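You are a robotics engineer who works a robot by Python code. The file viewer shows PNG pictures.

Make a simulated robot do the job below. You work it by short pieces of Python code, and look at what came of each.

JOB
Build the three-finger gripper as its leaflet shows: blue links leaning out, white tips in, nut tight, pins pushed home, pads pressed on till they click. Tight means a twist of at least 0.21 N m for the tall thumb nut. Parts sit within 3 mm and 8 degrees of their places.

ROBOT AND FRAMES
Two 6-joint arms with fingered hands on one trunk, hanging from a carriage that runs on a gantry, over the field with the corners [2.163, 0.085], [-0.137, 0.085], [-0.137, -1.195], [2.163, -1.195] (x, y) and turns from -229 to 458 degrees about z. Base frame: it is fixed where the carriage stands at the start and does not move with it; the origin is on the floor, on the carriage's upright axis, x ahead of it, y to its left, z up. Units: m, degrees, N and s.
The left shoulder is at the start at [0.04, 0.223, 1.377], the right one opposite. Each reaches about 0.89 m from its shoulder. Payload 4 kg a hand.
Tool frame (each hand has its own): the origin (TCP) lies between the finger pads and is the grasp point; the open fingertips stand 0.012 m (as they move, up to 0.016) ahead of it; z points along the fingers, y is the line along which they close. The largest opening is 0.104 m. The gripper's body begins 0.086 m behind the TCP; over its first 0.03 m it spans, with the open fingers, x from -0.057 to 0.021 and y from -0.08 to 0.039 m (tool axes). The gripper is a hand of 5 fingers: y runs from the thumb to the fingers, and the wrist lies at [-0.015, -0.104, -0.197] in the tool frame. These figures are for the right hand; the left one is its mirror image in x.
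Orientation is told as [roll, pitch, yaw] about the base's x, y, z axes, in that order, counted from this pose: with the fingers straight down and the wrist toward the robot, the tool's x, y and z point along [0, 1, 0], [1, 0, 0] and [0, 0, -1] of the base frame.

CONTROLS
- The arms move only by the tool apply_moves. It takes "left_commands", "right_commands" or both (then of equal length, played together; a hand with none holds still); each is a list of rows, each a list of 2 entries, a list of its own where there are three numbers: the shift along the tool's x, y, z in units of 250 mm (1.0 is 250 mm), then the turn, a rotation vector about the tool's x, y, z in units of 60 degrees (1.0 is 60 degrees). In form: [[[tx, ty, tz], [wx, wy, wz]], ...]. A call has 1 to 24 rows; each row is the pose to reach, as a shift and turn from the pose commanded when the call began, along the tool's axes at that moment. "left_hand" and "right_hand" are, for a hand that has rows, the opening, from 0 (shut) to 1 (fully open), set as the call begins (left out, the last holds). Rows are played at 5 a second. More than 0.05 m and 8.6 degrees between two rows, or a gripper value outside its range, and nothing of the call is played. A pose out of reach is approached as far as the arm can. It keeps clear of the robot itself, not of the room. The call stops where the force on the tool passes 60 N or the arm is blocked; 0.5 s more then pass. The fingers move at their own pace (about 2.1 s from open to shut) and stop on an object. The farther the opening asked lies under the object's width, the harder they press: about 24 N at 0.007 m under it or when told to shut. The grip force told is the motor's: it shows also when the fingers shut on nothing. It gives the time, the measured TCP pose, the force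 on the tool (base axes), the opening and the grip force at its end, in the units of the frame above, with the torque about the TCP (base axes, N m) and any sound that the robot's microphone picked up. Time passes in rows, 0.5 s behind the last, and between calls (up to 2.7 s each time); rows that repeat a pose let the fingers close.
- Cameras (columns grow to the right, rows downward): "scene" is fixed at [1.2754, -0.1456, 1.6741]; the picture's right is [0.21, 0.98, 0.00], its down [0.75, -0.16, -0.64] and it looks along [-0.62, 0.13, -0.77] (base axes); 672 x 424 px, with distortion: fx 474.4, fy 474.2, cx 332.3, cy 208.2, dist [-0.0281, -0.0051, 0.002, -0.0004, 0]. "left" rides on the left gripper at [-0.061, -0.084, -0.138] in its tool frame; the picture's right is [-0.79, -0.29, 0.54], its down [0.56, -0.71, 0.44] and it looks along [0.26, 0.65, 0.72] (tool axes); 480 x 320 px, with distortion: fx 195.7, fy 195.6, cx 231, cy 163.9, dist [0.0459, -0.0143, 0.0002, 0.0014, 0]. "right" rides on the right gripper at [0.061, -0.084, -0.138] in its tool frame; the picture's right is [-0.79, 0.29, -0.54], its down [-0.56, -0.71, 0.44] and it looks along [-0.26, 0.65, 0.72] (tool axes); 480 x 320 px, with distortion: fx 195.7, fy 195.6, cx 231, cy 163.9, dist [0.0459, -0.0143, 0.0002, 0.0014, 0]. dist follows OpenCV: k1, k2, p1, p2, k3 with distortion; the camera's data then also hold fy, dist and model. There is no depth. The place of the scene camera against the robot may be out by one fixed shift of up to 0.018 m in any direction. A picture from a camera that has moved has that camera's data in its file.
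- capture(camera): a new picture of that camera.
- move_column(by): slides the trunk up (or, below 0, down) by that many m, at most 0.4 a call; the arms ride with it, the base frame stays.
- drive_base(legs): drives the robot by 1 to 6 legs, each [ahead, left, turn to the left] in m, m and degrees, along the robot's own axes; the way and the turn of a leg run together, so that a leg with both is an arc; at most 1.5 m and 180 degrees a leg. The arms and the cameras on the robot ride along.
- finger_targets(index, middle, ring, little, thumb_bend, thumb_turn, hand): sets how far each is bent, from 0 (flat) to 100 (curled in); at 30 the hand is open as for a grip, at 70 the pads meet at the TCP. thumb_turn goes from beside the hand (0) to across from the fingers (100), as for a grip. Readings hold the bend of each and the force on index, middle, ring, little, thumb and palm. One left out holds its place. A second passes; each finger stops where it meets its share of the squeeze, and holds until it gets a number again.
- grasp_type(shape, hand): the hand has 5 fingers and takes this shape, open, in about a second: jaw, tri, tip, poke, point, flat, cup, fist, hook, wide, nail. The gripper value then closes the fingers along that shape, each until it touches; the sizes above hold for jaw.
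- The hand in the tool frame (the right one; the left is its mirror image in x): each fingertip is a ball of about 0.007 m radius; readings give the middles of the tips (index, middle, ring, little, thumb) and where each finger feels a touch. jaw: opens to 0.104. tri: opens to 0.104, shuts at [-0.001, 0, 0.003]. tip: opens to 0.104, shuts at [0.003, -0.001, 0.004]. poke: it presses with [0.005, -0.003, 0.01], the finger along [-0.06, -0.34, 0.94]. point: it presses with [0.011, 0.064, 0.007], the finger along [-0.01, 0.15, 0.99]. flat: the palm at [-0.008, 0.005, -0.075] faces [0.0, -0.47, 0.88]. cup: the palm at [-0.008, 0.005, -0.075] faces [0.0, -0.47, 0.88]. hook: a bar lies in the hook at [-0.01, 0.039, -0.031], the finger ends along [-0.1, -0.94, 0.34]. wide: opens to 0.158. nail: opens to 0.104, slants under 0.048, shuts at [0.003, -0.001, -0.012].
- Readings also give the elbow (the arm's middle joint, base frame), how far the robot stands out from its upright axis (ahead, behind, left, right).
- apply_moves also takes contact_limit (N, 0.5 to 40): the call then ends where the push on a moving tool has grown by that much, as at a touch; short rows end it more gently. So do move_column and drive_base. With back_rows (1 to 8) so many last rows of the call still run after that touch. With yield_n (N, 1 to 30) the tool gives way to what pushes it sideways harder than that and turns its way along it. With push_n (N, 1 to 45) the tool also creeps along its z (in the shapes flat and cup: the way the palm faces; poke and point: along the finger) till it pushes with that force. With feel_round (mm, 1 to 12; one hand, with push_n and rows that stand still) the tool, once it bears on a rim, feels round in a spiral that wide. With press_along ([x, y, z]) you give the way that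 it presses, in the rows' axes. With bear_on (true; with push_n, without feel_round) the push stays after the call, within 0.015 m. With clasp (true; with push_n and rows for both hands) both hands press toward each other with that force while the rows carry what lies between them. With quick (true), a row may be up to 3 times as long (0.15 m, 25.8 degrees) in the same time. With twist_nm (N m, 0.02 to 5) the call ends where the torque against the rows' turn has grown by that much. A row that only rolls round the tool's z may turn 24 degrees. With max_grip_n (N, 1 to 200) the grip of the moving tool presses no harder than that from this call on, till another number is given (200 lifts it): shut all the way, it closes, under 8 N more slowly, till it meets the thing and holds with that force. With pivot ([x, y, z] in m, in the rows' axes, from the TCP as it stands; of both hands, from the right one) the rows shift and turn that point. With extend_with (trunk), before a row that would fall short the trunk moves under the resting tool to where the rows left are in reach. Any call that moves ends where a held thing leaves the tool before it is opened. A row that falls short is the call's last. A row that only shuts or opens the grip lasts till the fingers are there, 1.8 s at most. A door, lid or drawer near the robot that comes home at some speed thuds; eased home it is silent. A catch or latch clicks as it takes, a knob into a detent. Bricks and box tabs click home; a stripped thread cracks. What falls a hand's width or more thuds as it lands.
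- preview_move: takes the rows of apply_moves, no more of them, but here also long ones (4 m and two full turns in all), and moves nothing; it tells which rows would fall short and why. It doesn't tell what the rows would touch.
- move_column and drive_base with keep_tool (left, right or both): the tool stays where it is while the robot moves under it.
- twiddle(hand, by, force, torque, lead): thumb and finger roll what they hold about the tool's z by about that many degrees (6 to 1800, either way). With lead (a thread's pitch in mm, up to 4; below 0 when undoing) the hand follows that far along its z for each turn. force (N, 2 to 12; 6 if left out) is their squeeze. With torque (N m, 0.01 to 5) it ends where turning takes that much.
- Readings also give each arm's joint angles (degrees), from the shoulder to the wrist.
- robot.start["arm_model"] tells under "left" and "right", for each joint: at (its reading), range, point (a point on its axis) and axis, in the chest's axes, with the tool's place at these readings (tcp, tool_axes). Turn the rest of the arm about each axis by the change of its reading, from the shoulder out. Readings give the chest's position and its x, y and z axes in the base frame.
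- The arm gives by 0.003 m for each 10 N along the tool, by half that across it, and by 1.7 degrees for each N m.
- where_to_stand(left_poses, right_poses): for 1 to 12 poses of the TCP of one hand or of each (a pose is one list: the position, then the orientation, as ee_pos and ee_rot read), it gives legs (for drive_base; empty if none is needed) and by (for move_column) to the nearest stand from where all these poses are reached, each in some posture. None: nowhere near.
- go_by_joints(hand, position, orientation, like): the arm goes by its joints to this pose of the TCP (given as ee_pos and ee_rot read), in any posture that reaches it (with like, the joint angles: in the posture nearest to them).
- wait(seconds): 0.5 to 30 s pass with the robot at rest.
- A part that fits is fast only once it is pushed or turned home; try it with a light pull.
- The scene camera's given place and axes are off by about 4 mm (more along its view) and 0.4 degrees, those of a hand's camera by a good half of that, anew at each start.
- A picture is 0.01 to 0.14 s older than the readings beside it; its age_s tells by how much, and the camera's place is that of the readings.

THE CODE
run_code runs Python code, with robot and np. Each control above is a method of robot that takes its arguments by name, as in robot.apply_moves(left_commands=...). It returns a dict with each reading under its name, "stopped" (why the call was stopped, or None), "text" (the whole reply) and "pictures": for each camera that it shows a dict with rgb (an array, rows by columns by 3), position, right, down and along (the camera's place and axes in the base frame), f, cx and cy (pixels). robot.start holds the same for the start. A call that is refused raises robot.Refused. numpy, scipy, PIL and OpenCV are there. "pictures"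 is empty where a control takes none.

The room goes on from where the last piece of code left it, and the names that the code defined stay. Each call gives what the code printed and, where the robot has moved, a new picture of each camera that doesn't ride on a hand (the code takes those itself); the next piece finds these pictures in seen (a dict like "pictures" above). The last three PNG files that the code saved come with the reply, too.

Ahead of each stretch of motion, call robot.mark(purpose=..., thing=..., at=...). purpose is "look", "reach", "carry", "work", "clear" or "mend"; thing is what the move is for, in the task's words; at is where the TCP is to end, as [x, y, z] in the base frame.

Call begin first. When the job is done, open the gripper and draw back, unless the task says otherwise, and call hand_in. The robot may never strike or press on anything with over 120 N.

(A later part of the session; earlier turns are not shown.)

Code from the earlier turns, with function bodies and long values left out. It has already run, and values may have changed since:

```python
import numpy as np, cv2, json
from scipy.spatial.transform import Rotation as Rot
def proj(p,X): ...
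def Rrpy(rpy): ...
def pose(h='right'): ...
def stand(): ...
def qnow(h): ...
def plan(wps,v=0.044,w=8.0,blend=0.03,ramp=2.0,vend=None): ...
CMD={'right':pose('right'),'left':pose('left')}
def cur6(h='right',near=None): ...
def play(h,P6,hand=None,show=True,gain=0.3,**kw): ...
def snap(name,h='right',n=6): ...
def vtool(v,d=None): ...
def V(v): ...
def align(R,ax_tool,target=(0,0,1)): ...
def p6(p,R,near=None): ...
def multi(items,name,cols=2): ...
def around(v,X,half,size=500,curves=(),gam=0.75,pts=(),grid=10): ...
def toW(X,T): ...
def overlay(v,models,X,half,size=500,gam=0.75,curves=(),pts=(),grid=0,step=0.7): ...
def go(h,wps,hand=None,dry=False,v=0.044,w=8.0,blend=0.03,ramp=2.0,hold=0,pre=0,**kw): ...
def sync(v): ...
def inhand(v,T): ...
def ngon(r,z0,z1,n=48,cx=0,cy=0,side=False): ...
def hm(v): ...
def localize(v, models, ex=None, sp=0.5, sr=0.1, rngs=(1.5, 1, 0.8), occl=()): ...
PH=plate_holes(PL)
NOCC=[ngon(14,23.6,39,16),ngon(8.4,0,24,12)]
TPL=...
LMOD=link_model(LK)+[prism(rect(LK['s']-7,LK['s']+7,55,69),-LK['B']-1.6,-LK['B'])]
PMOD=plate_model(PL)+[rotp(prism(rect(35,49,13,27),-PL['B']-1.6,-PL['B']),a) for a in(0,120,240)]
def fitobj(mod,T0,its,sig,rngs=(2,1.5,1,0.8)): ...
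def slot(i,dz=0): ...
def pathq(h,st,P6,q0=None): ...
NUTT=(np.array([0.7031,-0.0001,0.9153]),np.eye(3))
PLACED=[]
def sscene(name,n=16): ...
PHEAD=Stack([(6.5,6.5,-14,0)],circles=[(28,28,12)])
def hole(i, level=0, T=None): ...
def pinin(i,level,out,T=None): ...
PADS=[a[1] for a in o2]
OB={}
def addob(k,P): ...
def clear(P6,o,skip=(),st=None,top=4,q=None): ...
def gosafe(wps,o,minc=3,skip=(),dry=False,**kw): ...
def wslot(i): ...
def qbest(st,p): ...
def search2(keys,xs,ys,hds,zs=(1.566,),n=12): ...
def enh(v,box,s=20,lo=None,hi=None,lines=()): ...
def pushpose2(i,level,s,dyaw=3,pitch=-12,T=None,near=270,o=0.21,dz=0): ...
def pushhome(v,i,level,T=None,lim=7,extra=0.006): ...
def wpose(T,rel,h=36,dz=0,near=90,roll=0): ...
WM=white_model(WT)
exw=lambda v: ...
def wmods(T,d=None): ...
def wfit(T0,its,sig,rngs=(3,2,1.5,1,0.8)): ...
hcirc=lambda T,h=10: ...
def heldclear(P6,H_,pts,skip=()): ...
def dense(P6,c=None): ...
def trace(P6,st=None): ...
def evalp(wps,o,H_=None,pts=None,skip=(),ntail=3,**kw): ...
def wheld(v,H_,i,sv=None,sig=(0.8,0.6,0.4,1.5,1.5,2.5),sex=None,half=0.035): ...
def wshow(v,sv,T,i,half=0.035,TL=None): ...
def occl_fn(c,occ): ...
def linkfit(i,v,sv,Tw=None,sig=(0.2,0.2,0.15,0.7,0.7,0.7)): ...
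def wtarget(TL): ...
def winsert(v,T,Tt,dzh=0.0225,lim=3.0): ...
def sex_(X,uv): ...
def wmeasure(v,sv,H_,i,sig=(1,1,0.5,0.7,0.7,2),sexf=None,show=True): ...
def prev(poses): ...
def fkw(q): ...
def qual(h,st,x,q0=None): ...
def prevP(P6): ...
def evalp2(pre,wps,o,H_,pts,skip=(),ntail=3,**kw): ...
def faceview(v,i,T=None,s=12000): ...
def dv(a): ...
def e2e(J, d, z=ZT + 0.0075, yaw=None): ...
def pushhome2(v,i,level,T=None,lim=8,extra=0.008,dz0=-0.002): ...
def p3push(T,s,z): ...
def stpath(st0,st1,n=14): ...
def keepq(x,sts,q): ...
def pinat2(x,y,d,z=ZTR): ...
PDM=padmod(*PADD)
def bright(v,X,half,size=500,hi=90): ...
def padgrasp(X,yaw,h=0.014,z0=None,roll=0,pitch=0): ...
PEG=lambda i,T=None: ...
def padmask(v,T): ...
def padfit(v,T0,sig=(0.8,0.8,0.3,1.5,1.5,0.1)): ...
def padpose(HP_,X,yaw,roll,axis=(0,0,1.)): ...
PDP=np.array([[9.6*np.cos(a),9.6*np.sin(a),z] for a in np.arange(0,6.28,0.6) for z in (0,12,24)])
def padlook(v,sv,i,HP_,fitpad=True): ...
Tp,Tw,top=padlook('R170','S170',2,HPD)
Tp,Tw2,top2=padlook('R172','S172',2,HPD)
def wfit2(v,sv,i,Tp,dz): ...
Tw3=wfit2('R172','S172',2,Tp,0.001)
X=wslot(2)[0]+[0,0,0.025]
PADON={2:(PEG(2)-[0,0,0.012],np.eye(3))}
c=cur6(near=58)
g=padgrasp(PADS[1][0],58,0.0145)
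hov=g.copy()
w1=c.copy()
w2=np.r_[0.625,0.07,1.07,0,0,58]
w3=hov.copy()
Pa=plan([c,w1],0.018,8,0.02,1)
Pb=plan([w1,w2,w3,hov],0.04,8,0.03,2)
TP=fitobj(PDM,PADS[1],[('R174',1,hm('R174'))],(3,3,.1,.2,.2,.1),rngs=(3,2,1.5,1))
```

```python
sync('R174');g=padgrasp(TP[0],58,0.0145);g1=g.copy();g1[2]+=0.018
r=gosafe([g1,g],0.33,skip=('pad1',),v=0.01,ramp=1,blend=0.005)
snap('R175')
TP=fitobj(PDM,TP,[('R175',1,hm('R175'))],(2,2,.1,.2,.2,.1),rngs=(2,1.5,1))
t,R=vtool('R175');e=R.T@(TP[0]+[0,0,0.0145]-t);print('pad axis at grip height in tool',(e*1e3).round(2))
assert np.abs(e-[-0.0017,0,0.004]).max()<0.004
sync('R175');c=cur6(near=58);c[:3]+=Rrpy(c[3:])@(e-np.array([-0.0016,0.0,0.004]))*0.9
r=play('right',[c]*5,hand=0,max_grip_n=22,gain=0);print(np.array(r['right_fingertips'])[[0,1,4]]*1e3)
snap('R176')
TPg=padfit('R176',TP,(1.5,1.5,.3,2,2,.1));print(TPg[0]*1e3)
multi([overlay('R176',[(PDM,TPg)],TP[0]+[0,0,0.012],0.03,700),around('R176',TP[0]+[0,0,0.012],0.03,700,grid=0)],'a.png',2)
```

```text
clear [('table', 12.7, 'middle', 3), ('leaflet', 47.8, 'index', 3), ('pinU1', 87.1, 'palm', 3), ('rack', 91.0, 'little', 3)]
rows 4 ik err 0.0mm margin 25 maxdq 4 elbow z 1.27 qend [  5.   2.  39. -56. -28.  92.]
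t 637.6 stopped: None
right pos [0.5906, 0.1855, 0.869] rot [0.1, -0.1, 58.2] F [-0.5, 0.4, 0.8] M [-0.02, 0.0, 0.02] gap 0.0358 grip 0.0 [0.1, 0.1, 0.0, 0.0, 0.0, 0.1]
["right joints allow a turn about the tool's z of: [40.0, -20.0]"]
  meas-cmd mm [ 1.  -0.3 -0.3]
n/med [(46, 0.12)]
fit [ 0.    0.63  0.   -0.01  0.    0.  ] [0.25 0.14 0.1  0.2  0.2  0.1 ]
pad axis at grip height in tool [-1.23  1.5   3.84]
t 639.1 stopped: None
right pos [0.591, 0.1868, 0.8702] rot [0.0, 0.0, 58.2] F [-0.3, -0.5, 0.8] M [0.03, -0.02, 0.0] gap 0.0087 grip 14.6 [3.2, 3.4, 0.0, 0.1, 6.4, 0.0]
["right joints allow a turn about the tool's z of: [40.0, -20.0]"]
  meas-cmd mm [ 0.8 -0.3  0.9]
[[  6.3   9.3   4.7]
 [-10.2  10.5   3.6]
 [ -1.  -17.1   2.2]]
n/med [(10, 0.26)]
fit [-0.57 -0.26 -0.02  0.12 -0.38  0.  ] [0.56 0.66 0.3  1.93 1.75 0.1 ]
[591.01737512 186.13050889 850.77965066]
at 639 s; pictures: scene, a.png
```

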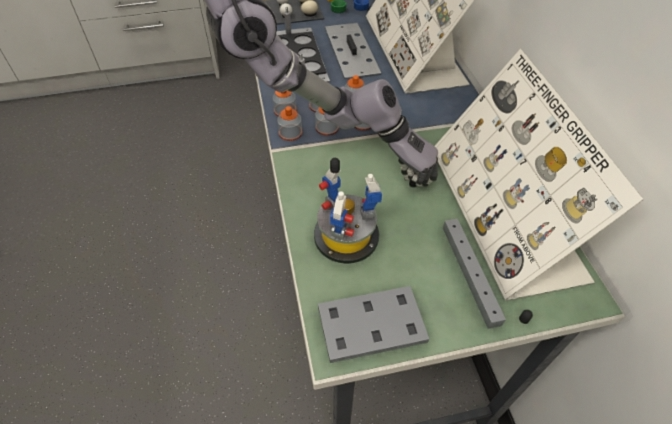

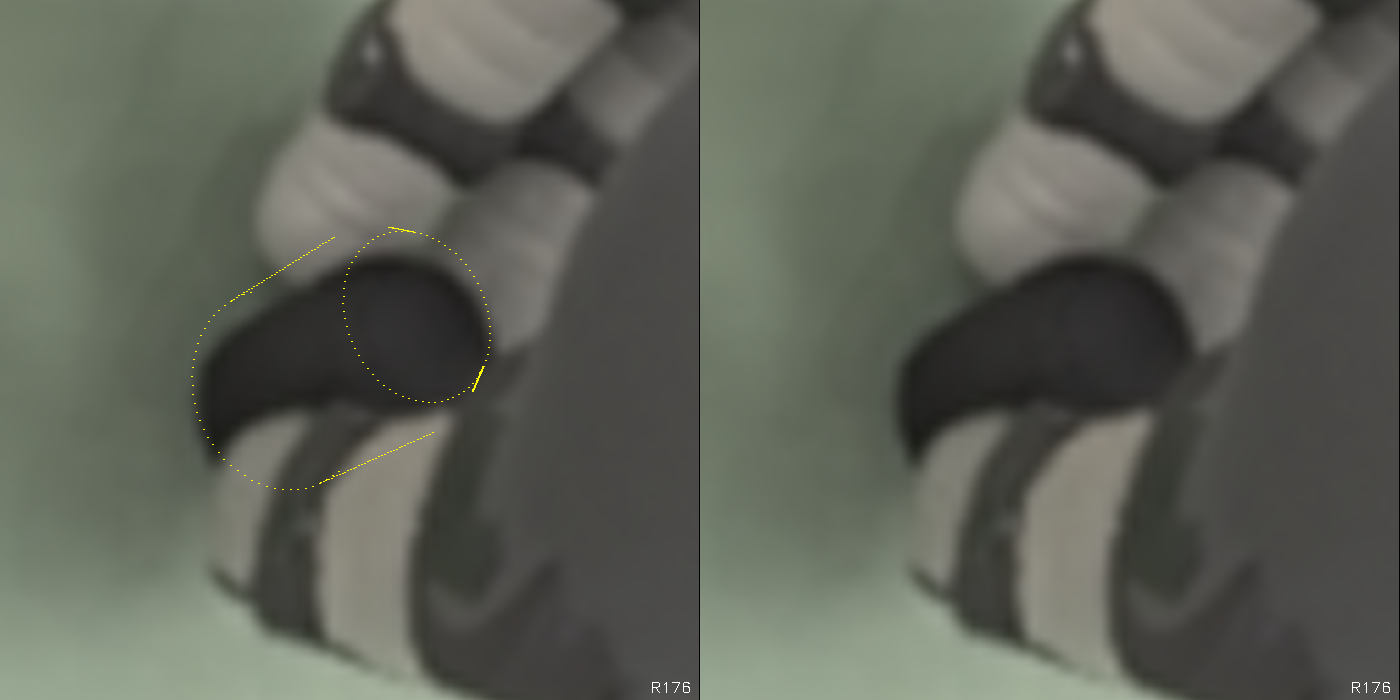

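```python
t,R=vtool('R176');T0=(TP[0]+R@np.array([-0.0003,-0.003,0]),TP[1])
TPg=padfit('R176',T0,(1.5,1.5,.3,2,2,.1));HPD=inhand('R176',TPg);print(HPD[0]*1e3,TPg[1][:,2])
ov=overlay('R176',[(PDM,TPg)],TP[0]+[0,0,0.012],0.03,600);multi([ov],'b.png',1)
robot.mark(purpose='carry',thing='pad',at=[float(x_) for x_ in PEG(1)+[0,0,0.022]])
x=padpose(HPD,PEG(1)+[0,0,0.006],58,0);xa=x.copy();xa[2]+=0.014
c=cur6(near=58);w1=c.copy();w1[2]+=0.05;w2=np.r_[0.655,0.115,1.07,x[3:]]
P6=plan([c,w1,w2,xa],0.036,8,0.03,2.5);P6=np.r_[P6,plan([xa,x],0.006,8,0.01,0)]
cl=clear(dense(P6[1:]),0.15,skip=('pad1',),st=stand());hc=heldclear(dense(P6[1:-3]),HPD,PDP,skip=('pad1',));print(x.round(4),cl,hc,pathq('right',stand(),P6,qnow('right')))
assert prevP(P6) and cl[0][1]>8 and hc[0]>10
r=play('right',P6);print(np.array(r['right_fingertips'])[[0,1,4]]*1e3)
snap('R177');sscene('S177')
t,R=vtool('R177');T1=padfit('R177',(t+R@HPD[0],R@HPD[1]));HPD=inhand('R177',T1)
Tp,Tw,top=padlook('R177','S177',1,HPD)
```

```text
n/med [(24, 0.08)]
fit [ 0.7   0.07  0.03 -0.56  0.39 -0.  ] [0.49 0.38 0.3  1.34 1.58 0.1 ]
[-2.36535669 -2.39816141 19.48124234] [0.00681397 0.00993185 0.99992746]
[ 7.03800e-01  4.38000e-02  1.05620e+00 -3.26000e-02 -6.88300e-01
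  5.80002e+01] [('wslot1', np.float64(15.7), 'thumb', 48), ('padon2', np.float64(37.4), 'thumb', 48), ('wslot2', np.float64(47.8), 'thumb', 48), ('table', np.float64(50.2), 'middle', 0)] (np.float64(19.0), 'wslot1', 31) (14, 13)
preview: every row is in reach
t 642.3 stopped: None
right pos [0.7035, 0.043, 1.0566] rot [-0.1, -0.7, 58.1] F [-0.7, 0.7, 0.1] M [0.02, -0.01, -0.01] gap 0.0098 grip 15.2 [6.6, 9.4, 0.1, 0.1, 14.2, 0.1]
["right joints allow a turn about the tool's z of: [90.0, -190.0]"]
  meas-cmd mm [-0.3 -0.8  0.4]
[[  6.2  10.7   4.1]
 [-10.2  10.5   3.6]
 [  0.2 -15.1   2.7]]
n/med [(21, 0.59)]
fit [-0.07  0.88  0.03 -0.47  0.12 -0.  ] [0.45 0.49 0.29 1.34 1.45 0.1 ]
n/med [(463, 0.33), (26, 0.33)]
R177 tool shift mm/deg [ 0.23 -0.14  0.22 -0.03 -0.03  0.01] sd [0.26 0.24 0.42 0.09 0.09 0.09]
n/med [(23, 0.43)]
fit [ 0.02  0.22  0.02 -0.1   0.06 -0.  ] [0.3  0.3  0.2  0.67 0.69 0.1 ]
n/med [(84, 0.21), (7, 0.44), (107, 0.18), (22, 0.31)]
fit [-0.03  0.14 -0.03  0.22 -0.2   0.33] [0.37 0.28 0.34 0.43 0.5  0.94]
peg top [ 704.44   40.64 1030.61] vs nominal [-0.19 -0.1  -0.09] pad bottom - peg top [0.52 0.72 6.96] pad axis [0.1 0.7] peg axis [-0.2 -0.2]
at 642 s; pictures: scene, b.png, a.png
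```

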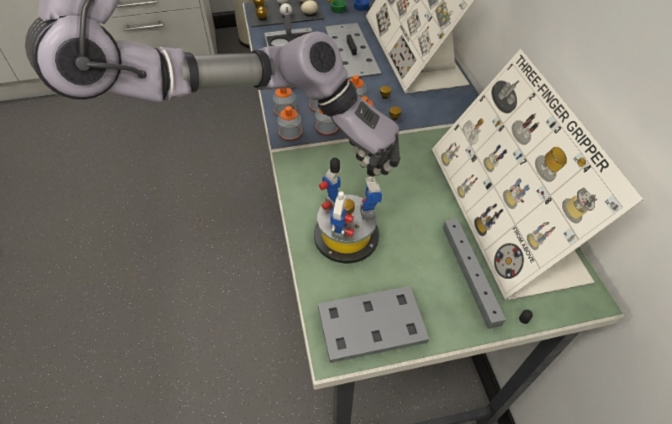

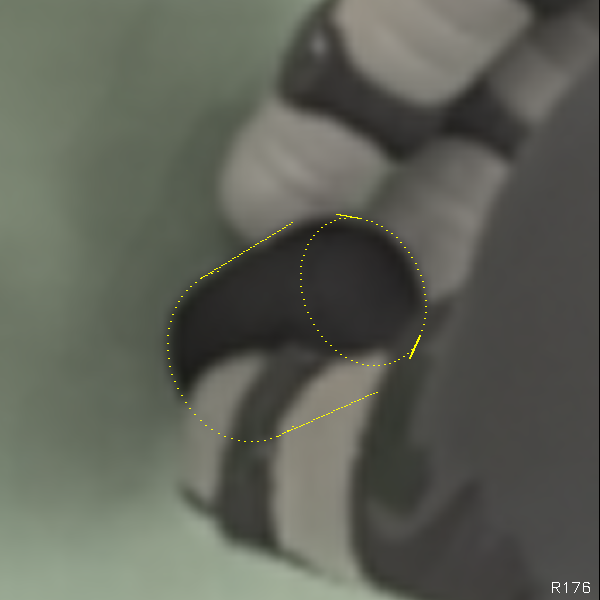

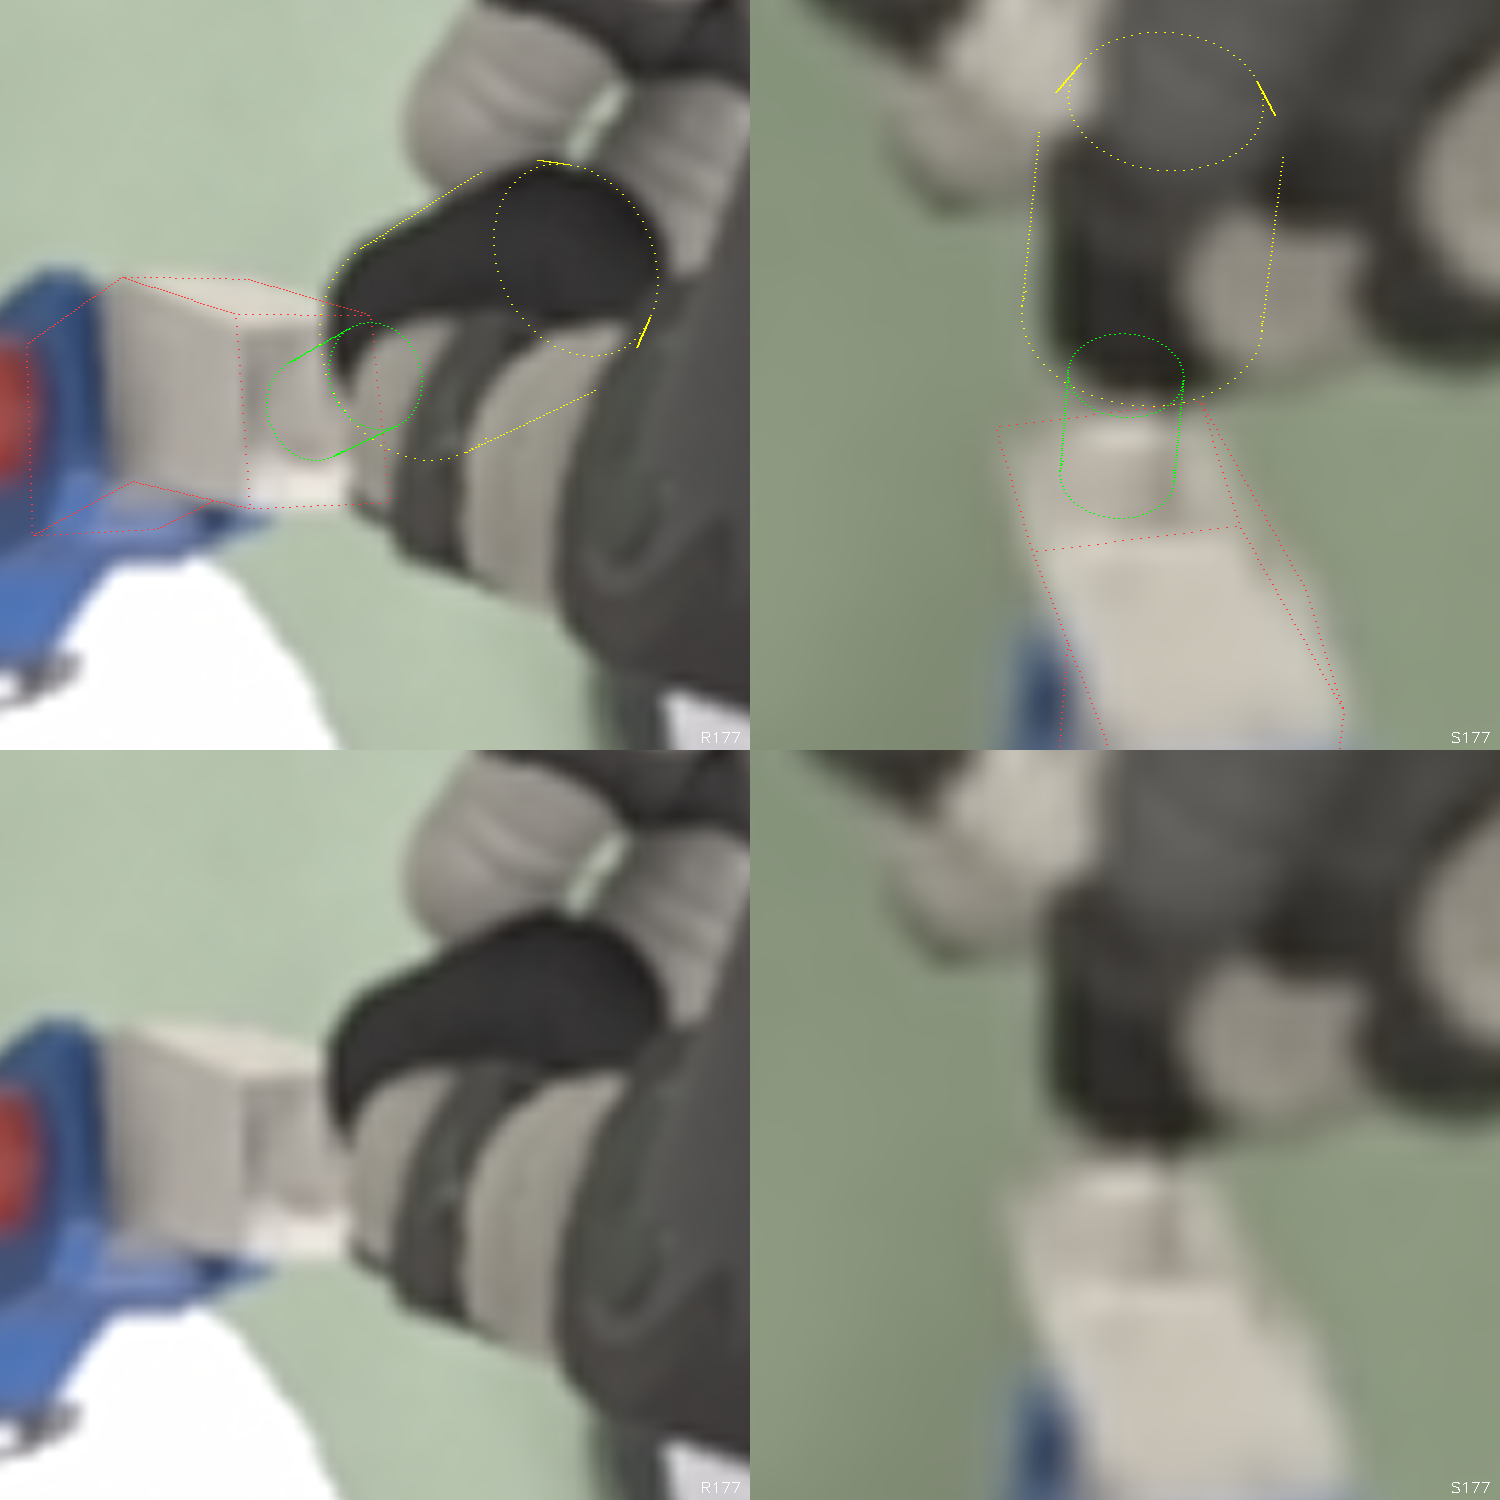

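```python
def smask(sv,T):
    c=V(sv);b=proj(c,np.array([T[0]]))[0]
    return lambda X,uv:(uv[:,0]>b[0]+0.5)|(((X-T[0])@T[1][:,2])>0.019)
def padfit2(v,sv,T0,sig=(1.5,1.5,0.5,6,6,0.1)):
    T=T0
    for k in range(2): T=fitobj(PDM,T,[(v,1,padmask(v,T))]+([(sv,0.6,smask(sv,T))] if sv else []),sig,rngs=(2,1.5,1,0.8))
    return T
T2_=padfit2('R177','S177',Tp);T3_=padfit2('R177',None,Tp)
for T in (T2_,T3_): print(((T[0]-top)*1e3).round(2),np.degrees(T[1][:2,2]).round(1))
multi([overlay('R177',[(PDM,T2_)],top+[0,0,0.012],0.025,750),overlay('S177',[(PDM,T2_)],top+[0,0,0.012],0.025,750),overlay('R177',[(PDM,T3_)],top+[0,0,0.012],0.025,750),overlay('S177',[(PDM,T3_)],top+[0,0,0.012],0.025,750)],'a.png',2)
```

```text
n/med [(27, 0.09), (16, 0.27)]
fit [-0.04  0.67  0.02  0.98  4.78 -0.  ] [0.69 0.47 0.48 1.75 3.07 0.1 ]
n/med [(26, 0.07), (16, 0.25)]
fit [-0.14  0.02 -0.01  0.04  1.15  0.  ] [0.65 0.44 0.48 1.68 2.97 0.1 ]
n/med [(27, 0.09)]
fit [-0.1   0.66  0.05  1.02  5.   -0.  ] [0.66 0.49 0.49 1.77 2.99 0.1 ]
n/med [(26, 0.07)]
fit [-0.15 -0.02  0.01 -0.17  1.22  0.  ] [0.64 0.45 0.49 1.7  2.98 0.1 ]
[0.34 1.42 6.98] [ 6.  -0.4]
[0.27 1.36 7.02] [ 6.3 -0.2]
at 642 s; pictures: a.png
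```

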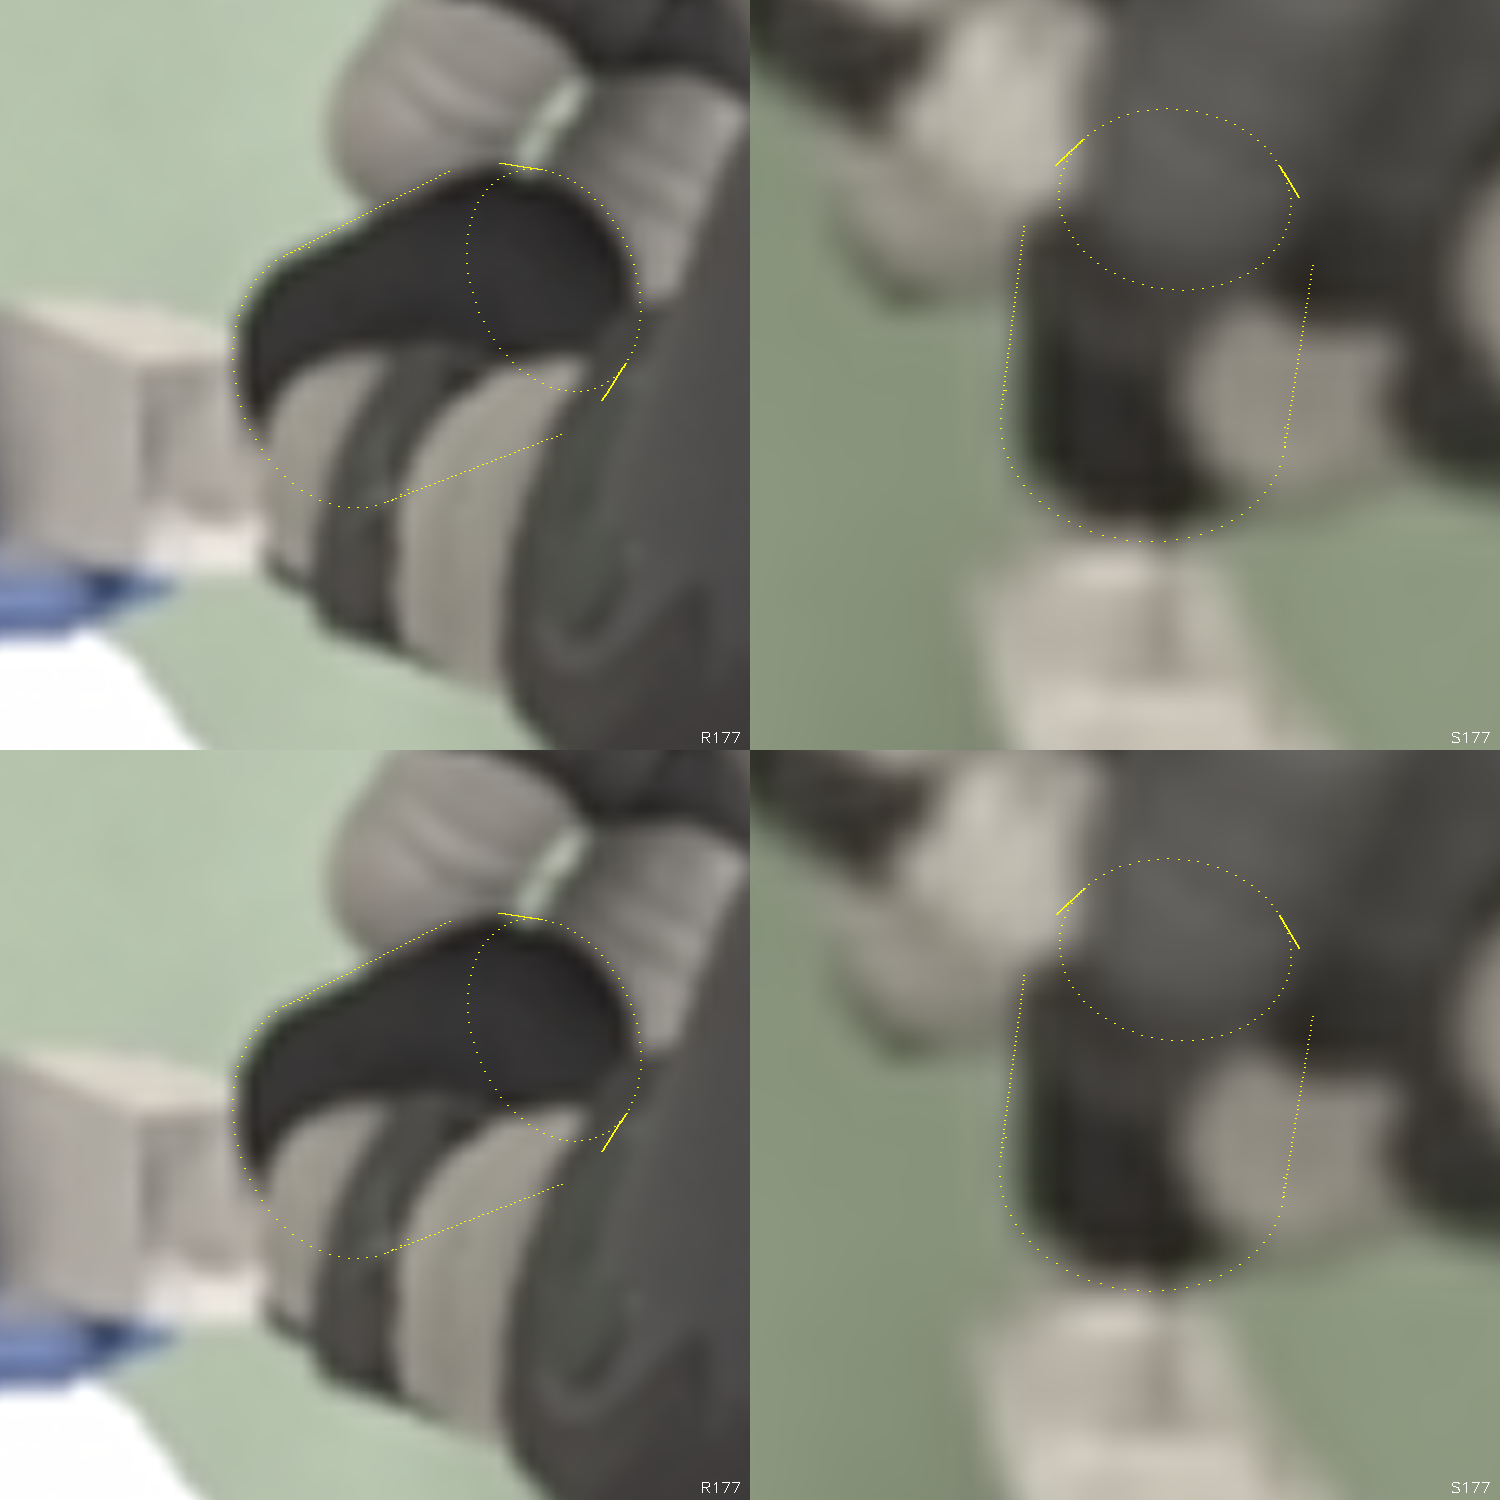

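```python
ax=np.array([np.radians(5.4),np.radians(-1.8),1]);ax/=np.linalg.norm(ax)
Tp=(T2_[0]+[0,0.0002,0],align(T2_[1],np.array([0,0,1.]),ax) if False else Rot.from_rotvec(np.cross(T2_[1][:,2],ax)).as_matrix()@T2_[1])
HPD=inhand('R177',Tp);sync('R177');t,R=vtool('R177')
dR=Rot.from_rotvec(np.cross(Tp[1][:,2],[0,0,1.])).as_matrix();Rc=dR@CMD['right'][1]
x=p6(top+[0,0,0.004]-dR@R@HPD[0],Rc,58);print(cur6(near=58),x)
r=go('right',[x],v=0.003,w=2,ramp=0,gain=0)
snap('R178');sscene('S178')
t,R=vtool('R178');Tp,Tw,top=padlook('R178','S178',1,HPD)
T2_=padfit2('R178','S178',Tp,(1,1,0.4,3,3,0.1));print(((T2_[0]-top)*1e3).round(2),np.degrees(T2_[1][:2,2]).round(1))
```

```text
[ 7.04115795e-01  4.33873866e-02  1.05702383e+00 -3.26234240e-02
 -6.88286800e-01  5.80001960e+01] [ 7.01959625e-01  4.23754624e-02  1.05385508e+00 -5.54171990e+00
 -2.01177605e+00  5.81301007e+01]
rows 3 ik err 0.0mm margin 29 maxdq 2 elbow z 1.32 qend [-35.  15. 110. -26. -57.  65.]
t 643.4 stopped: None
right pos [0.7017, 0.0421, 1.0525] rot [-5.4, -2.2, 58.2] F [0.8, -0.2, 0.1] M [0.0, 0.0, -0.01] gap 0.0098 grip 15.7 [6.8, 9.5, 0.0, 0.0, 14.2, 0.0]
["right joints allow a turn about the tool's z of: [90.0, -180.0]"]
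  meas-cmd mm [-0.3 -0.3 -1.4]
n/med [(402, 0.31), (24, 0.2)]
R178 tool shift mm/deg [ 0.3  -0.14  0.24 -0.02 -0.03  0.01] sd [0.26 0.25 0.43 0.09 0.09 0.1 ]
n/med [(28, 0.08)]
fit [ 0.09  0.    0.02 -0.16  0.05  0.  ] [0.27 0.21 0.19 0.62 0.67 0.1 ]
n/med [(80, 0.17), (6, 0.6), (99, 0.19), (14, 0.48)]
fit [-0.08 -0.01 -0.08  0.33 -0.4   0.22] [0.37 0.27 0.34 0.46 0.5  0.93]
peg top [ 704.16   40.37 1030.54] vs nominal [-0.47 -0.37 -0.16] pad bottom - peg top [-0.18  0.36  3.03] pad axis [ 0.1 -0. ] peg axis [-0.4 -0.3]
n/med [(27, 0.08), (16, 0.42)]
fit [-0.01 -0.09  0.01 -0.6   0.28  0.  ] [0.49 0.35 0.38 1.37 2.13 0.1 ]
n/med [(27, 0.08), (16, 0.42)]
fit [-0.09 -0.08  0.01 -0.31  0.25 -0.  ] [0.49 0.36 0.38 1.37 2.14 0.1 ]
[-0.28  0.19  3.05] [0.7 0.9]
at 643 s; pictures: scene, a.png
```

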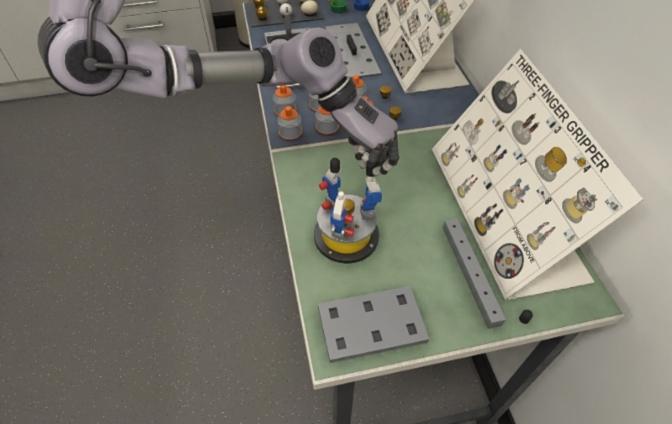

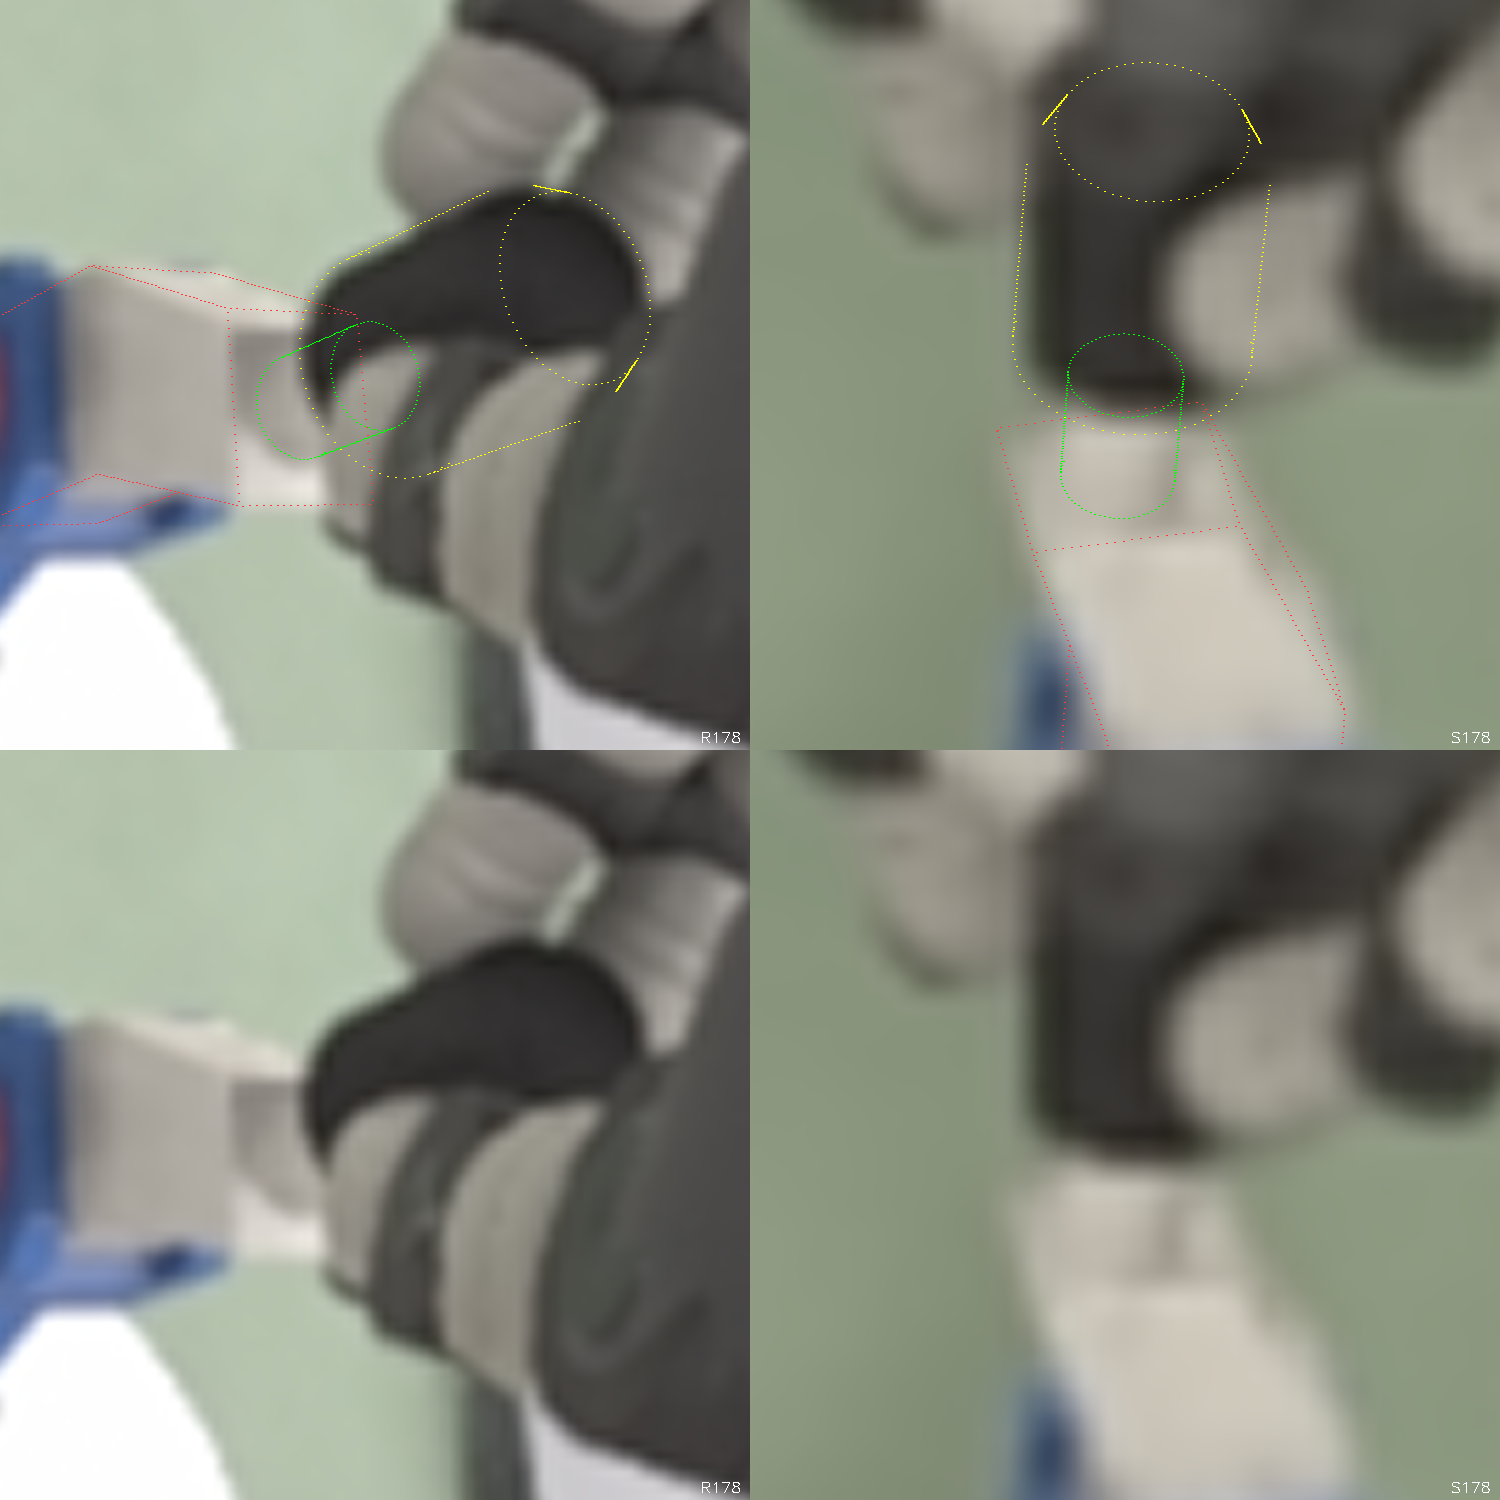

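```python
sync('R178');HPD=inhand('R178',Tp);c=cur6(near=58)
robot.mark(purpose='work',thing='pad',at=[float(c[0]),float(c[1]),float(c[2]-0.015)])
a=c.copy();a[:3]+=[0.0003,-0.0005,-0.002];b=a.copy();b[2]-=0.018
r=go('right',[a,b],v=0.0025,ramp=0,blend=0.0005,contact_limit=4)
snap('R179');sscene('S179')
Tp,Tw2,top2=padlook('R179','S179',1,HPD)
```

```text
rows 9 ik err 0.0mm margin 31 maxdq 1 elbow z 1.32 qend [-34.  14. 106. -28. -54.  67.]
t 645.7 stopped: stopped in row 9 (right hand): the force on the tool changed by as much as was asked; the commanded pose now lies on the row's line, as far along as the tool got
right pos [0.7024, 0.042, 1.0374] rot [-5.4, -2.2, 58.2] F [0.2, -0.5, 0.6] M [-0.01, 0.0, -0.03] gap 0.0092 grip 20.8 [9.0, 13.9, 0.1, 0.0, 20.6, 0.1]
["right joints allow a turn about the tool's z of: [100.0, -180.0]", 'heard: snap', "stopped in row 9 (right hand): the force on the tool changed by as much as was asked; the commanded pose now lies on the row's line, as far along as the tool got"]
n/med [(418, 0.28), (24, 0.18)]
R179 tool shift mm/deg [-0.07 -0.05  0.25 -0.01  0.    0.01] sd [0.24 0.22 0.42 0.09 0.09 0.09]
n/med [(28, 0.16)]
fit [ 0.11  0.12  0.04 -0.24  0.08  0.  ] [0.28 0.23 0.19 0.63 0.68 0.1 ]
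n/med [(54, 0.27), (64, 0.2)]
fit [-0.01  0.23  0.06 -0.6  -0.19  0.47] [0.37 0.31 0.38 0.61 0.95 1.07]
peg top [ 704.49   41.62 1030.83] vs nominal [-0.14  0.88  0.13] pad bottom - peg top [  0.32  -0.94 -12.44] pad axis [0.3 0.2] peg axis [-0.2  0.6]
at 646 s; pictures: scene, a.png
```

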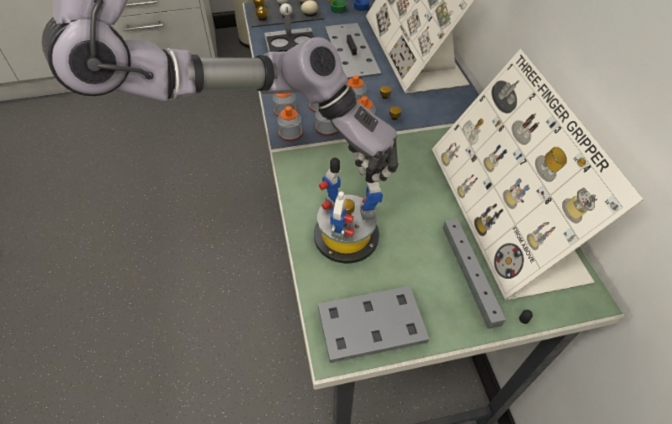

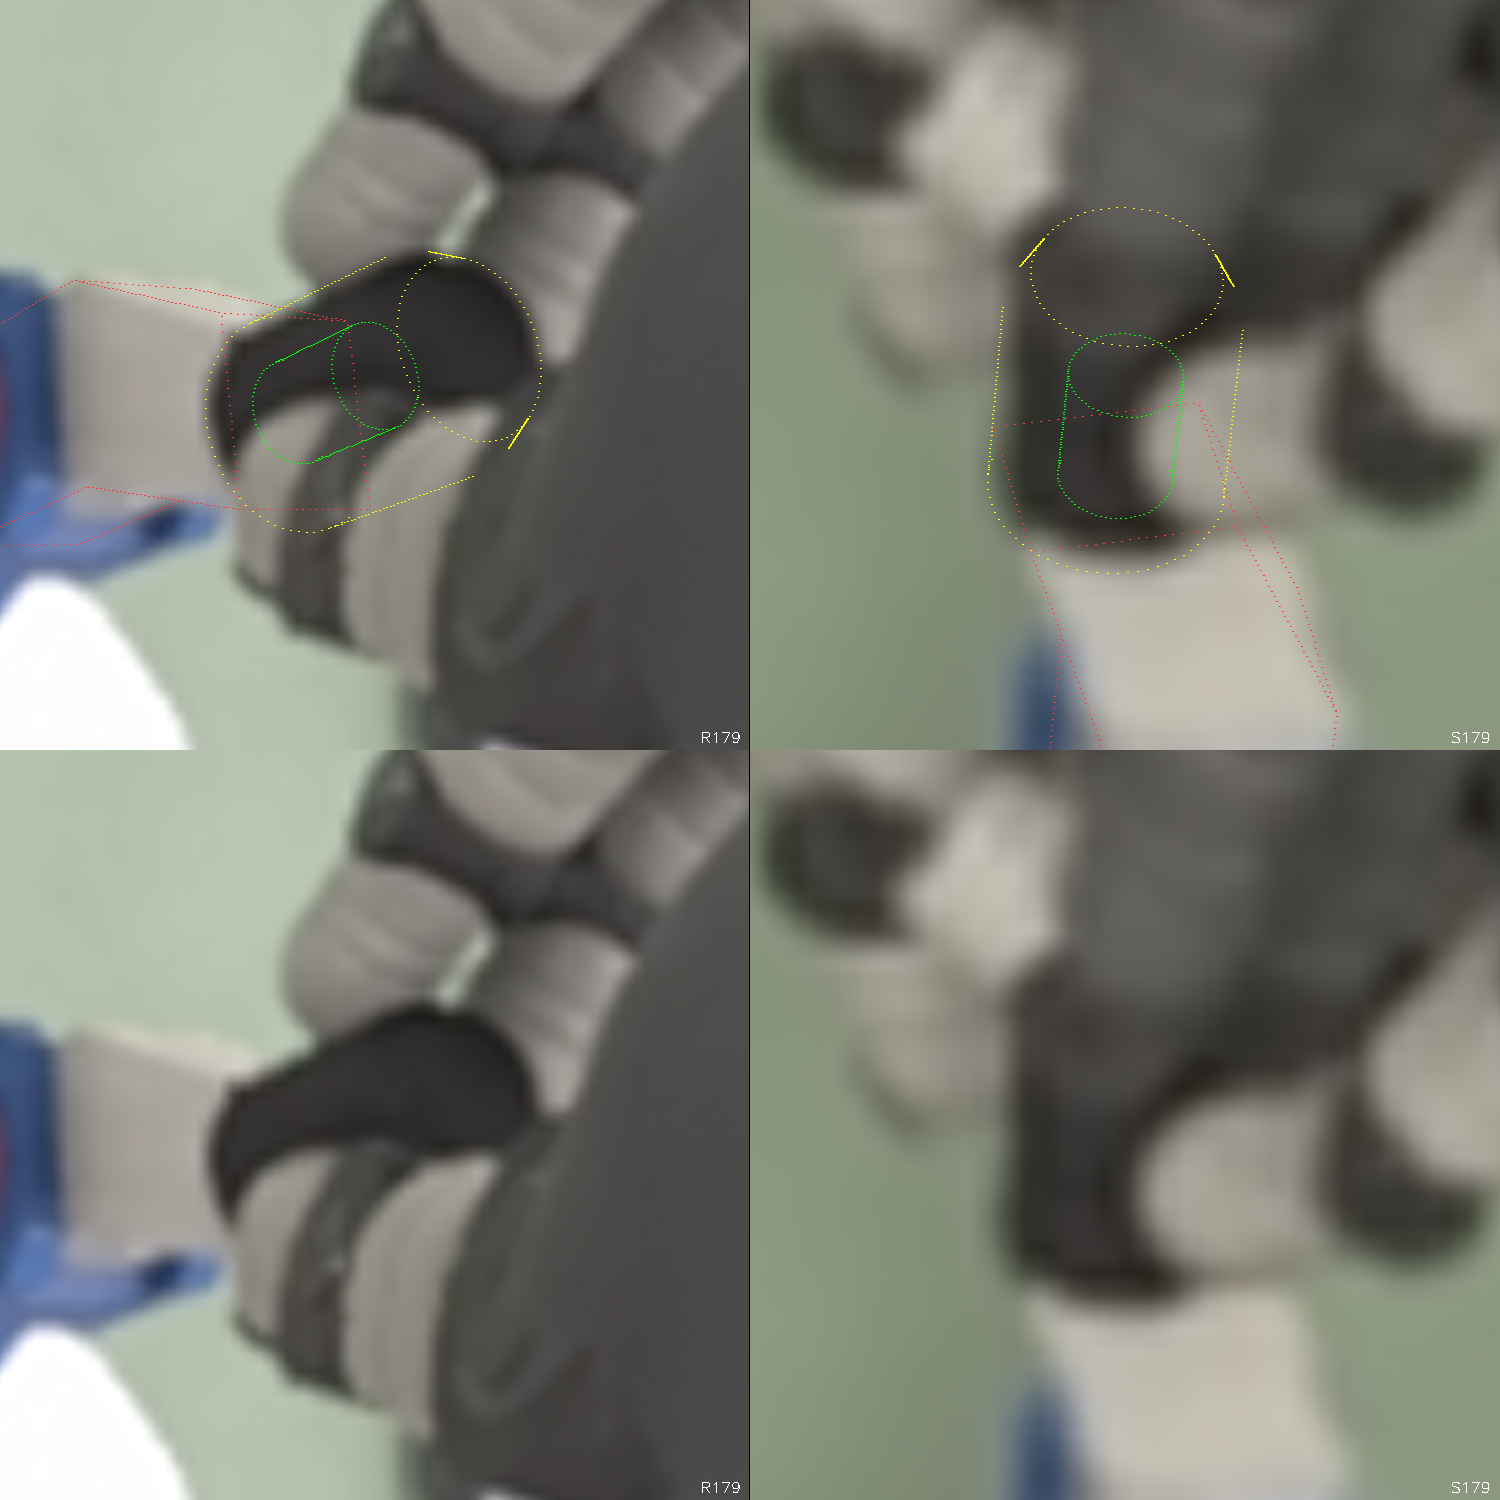

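```python
def pinout(i,l,views,show=True,half=0.022):
    p,d=hole(i,l);T0=pinin(i,l,0);u=np.cross([0,0,1.],d)
    occ=[(LMOD,slot(k)) for k in range(3)]+[(WM,wslot(k)) for k in range(3)]+[(NOCC,NUTT)]+([([ngon(7,-14,0,8)],pinin(i,1,0))] if l==0 else [])
    its=[]
    for v in views:
        f=occl_fn(V(v),occ)
        own=lambda X:((X-T0[0])@T0[1][:,2])>-0.0025
        its.append((v,1 if v[0]=='R' else 0.7,(lambda X,uv,f=f,v=v:(hm(v)(X,uv) if v[0]=='R' else False)|f(X,uv)|own(X))))
    T=fitobj(PHEAD,T0,its,(1.5,1.5,0.7,3,3,3),rngs=(2,1.5,1,0.8))
    b=T[0]-T[1][:,2]*0.014;b0=T0[0]-T0[1][:,2]*0.014
    print('pin',i,l,views,'back face (out along,radial,up) mm',(np.array([-d,u,[0,0,1]])@(b-b0)*1e3).round(2))
    return [overlay(v,[(PHEAD,T0),(PHEAD,T)],T0[0],half,500) for v in views]
localize('R173',[(PMOD,TPL),(PH,TPL)],occl=[(NOCC,NUTT)]+PLACED)
ims=pinout(2,1,['R170','S170'])+pinout(2,0,['R170'])+pinout(2,1,['R173','S179'])+pinout(2,0,['R173'])
multi(ims,'a.png',3)
```

```text
n/med [(539, 0.22), (16, 0.2)]
R173 tool shift mm/deg [-0.31 -0.65 -0.01 -0.07  0.03 -0.  ] sd [0.29 0.28 0.44 0.09 0.09 0.1 ]
n/med [(35, 0.09), (44, 0.34)]
fit [-0.15 -0.09 -0.2   0.79  0.41 -0.28] [0.5  0.27 0.56 2.64 2.91 2.26]
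pin 2 1 ['R170', 'S170'] back face (out along,radial,up) mm [ 0.01  0.25 -0.41]
n/med [(28, 0.13)]
fit [-0.61 -0.6  -0.05  0.23  0.12 -0.36] [0.6  0.36 0.69 2.87 2.97 2.52]
pin 2 0 ['R170'] back face (out along,radial,up) mm [ 0.25  0.91 -0.12]
n/med [(34, 0.19), (43, 0.31)]
fit [-0.19  0.27 -0.1   0.8   0.41 -0.93] [0.53 0.3  0.56 2.62 2.91 2.42]
pin 2 1 ['R173', 'S179'] back face (out along,radial,up) mm [-0.33  0.27 -0.32]
n/med [(29, 0.18)]
fit [-0.56 -0.36 -0.04  0.26  0.13 -0.34] [0.57 0.39 0.69 2.91 2.98 2.53]
pin 2 0 ['R173'] back face (out along,radial,up) mm [ 0.06  0.74 -0.12]
at 646 s; pictures: a.png
```

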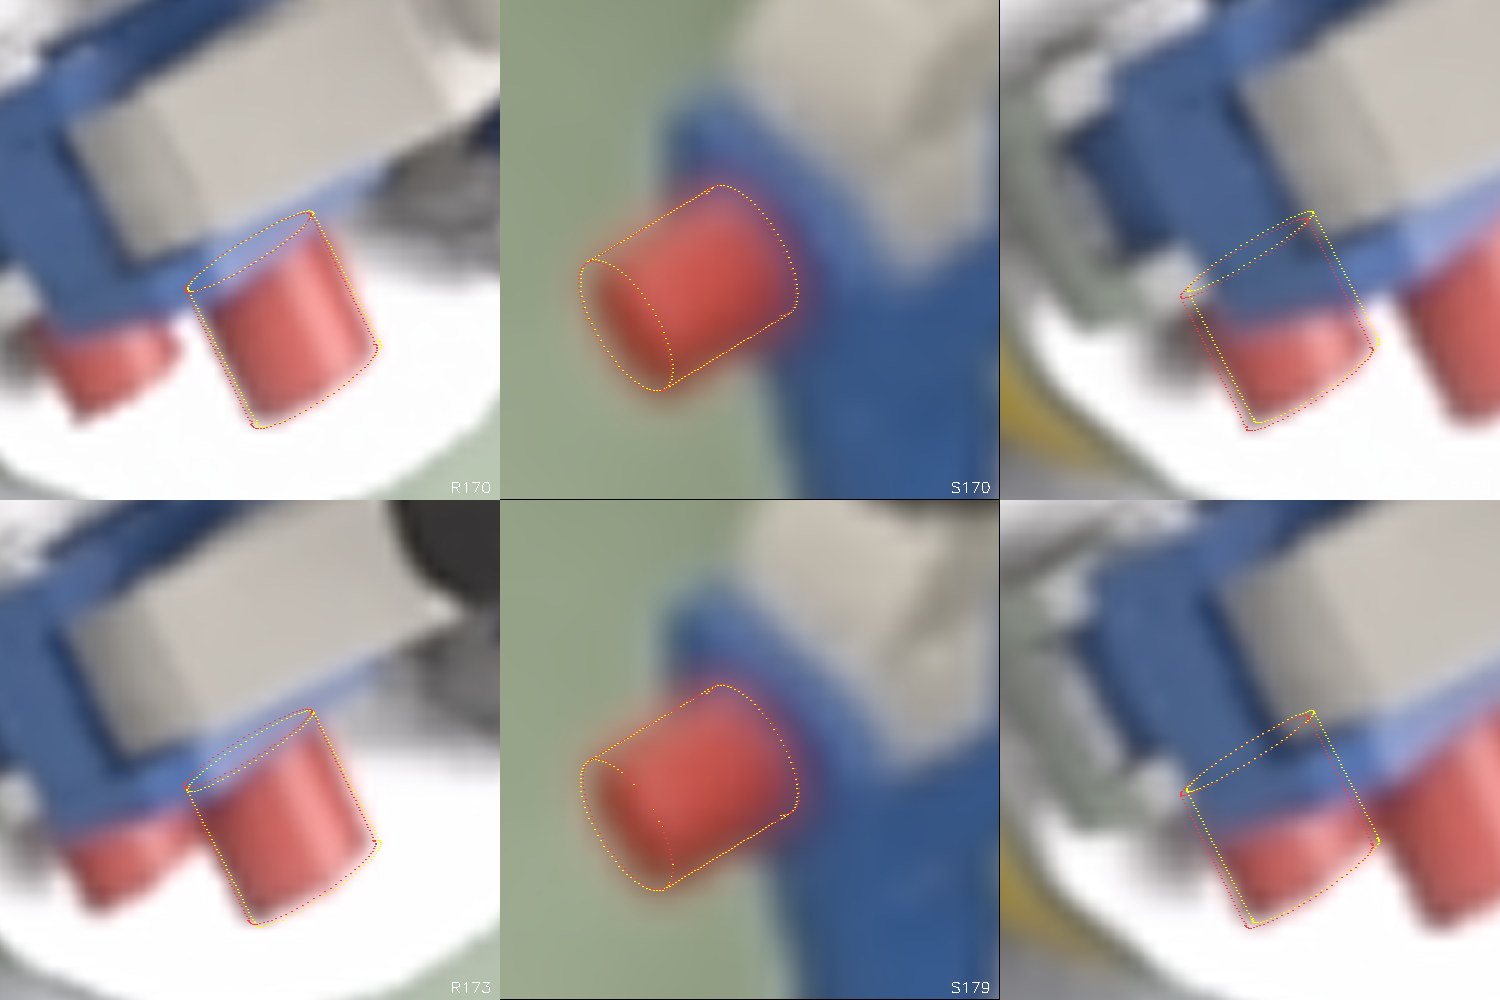

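```python
z0=pose('right')[0][2];c=cur6(near=58)
r=play('right',[c+[0,0,0.0009*k,0,0,0] for k in range(1,7)],gain=0,contact_limit=3.5)
print('rise mm',(pose('right')[0][2]-z0)*1e3)
snap('R180');sscene('S180')
X=wslot(1)[0]+[0,0,0.035]
multi([around('R179',X,0.04,700,grid=0),around('R180',X,0.04,700,grid=0),around('S179',X,0.04,700,grid=0),around('S180',X,0.04,700,grid=0)],'a.png',2)
```

```text
t 647.6 stopped: stopped in row 6 (right hand): the force on the tool changed by as much as was asked; the commanded pose now lies on the row's line, as far along as the tool got
right pos [0.7014, 0.0398, 1.0416] rot [-5.3, -2.2, 58.2] F [-0.5, -0.7, -1.6] M [-0.02, -0.01, -0.02] gap 0.0088 grip 22.3 [9.6, 14.5, 0.0, 0.0, 21.3, 0.0]
["right joints allow a turn about the tool's z of: [100.0, -180.0]", "stopped in row 6 (right hand): the force on the tool changed by as much as was asked; the commanded pose now lies on the row's line, as far along as the tool got"]
rise mm 4.1999999999999815
at 648 s; pictures: scene, a.png
```

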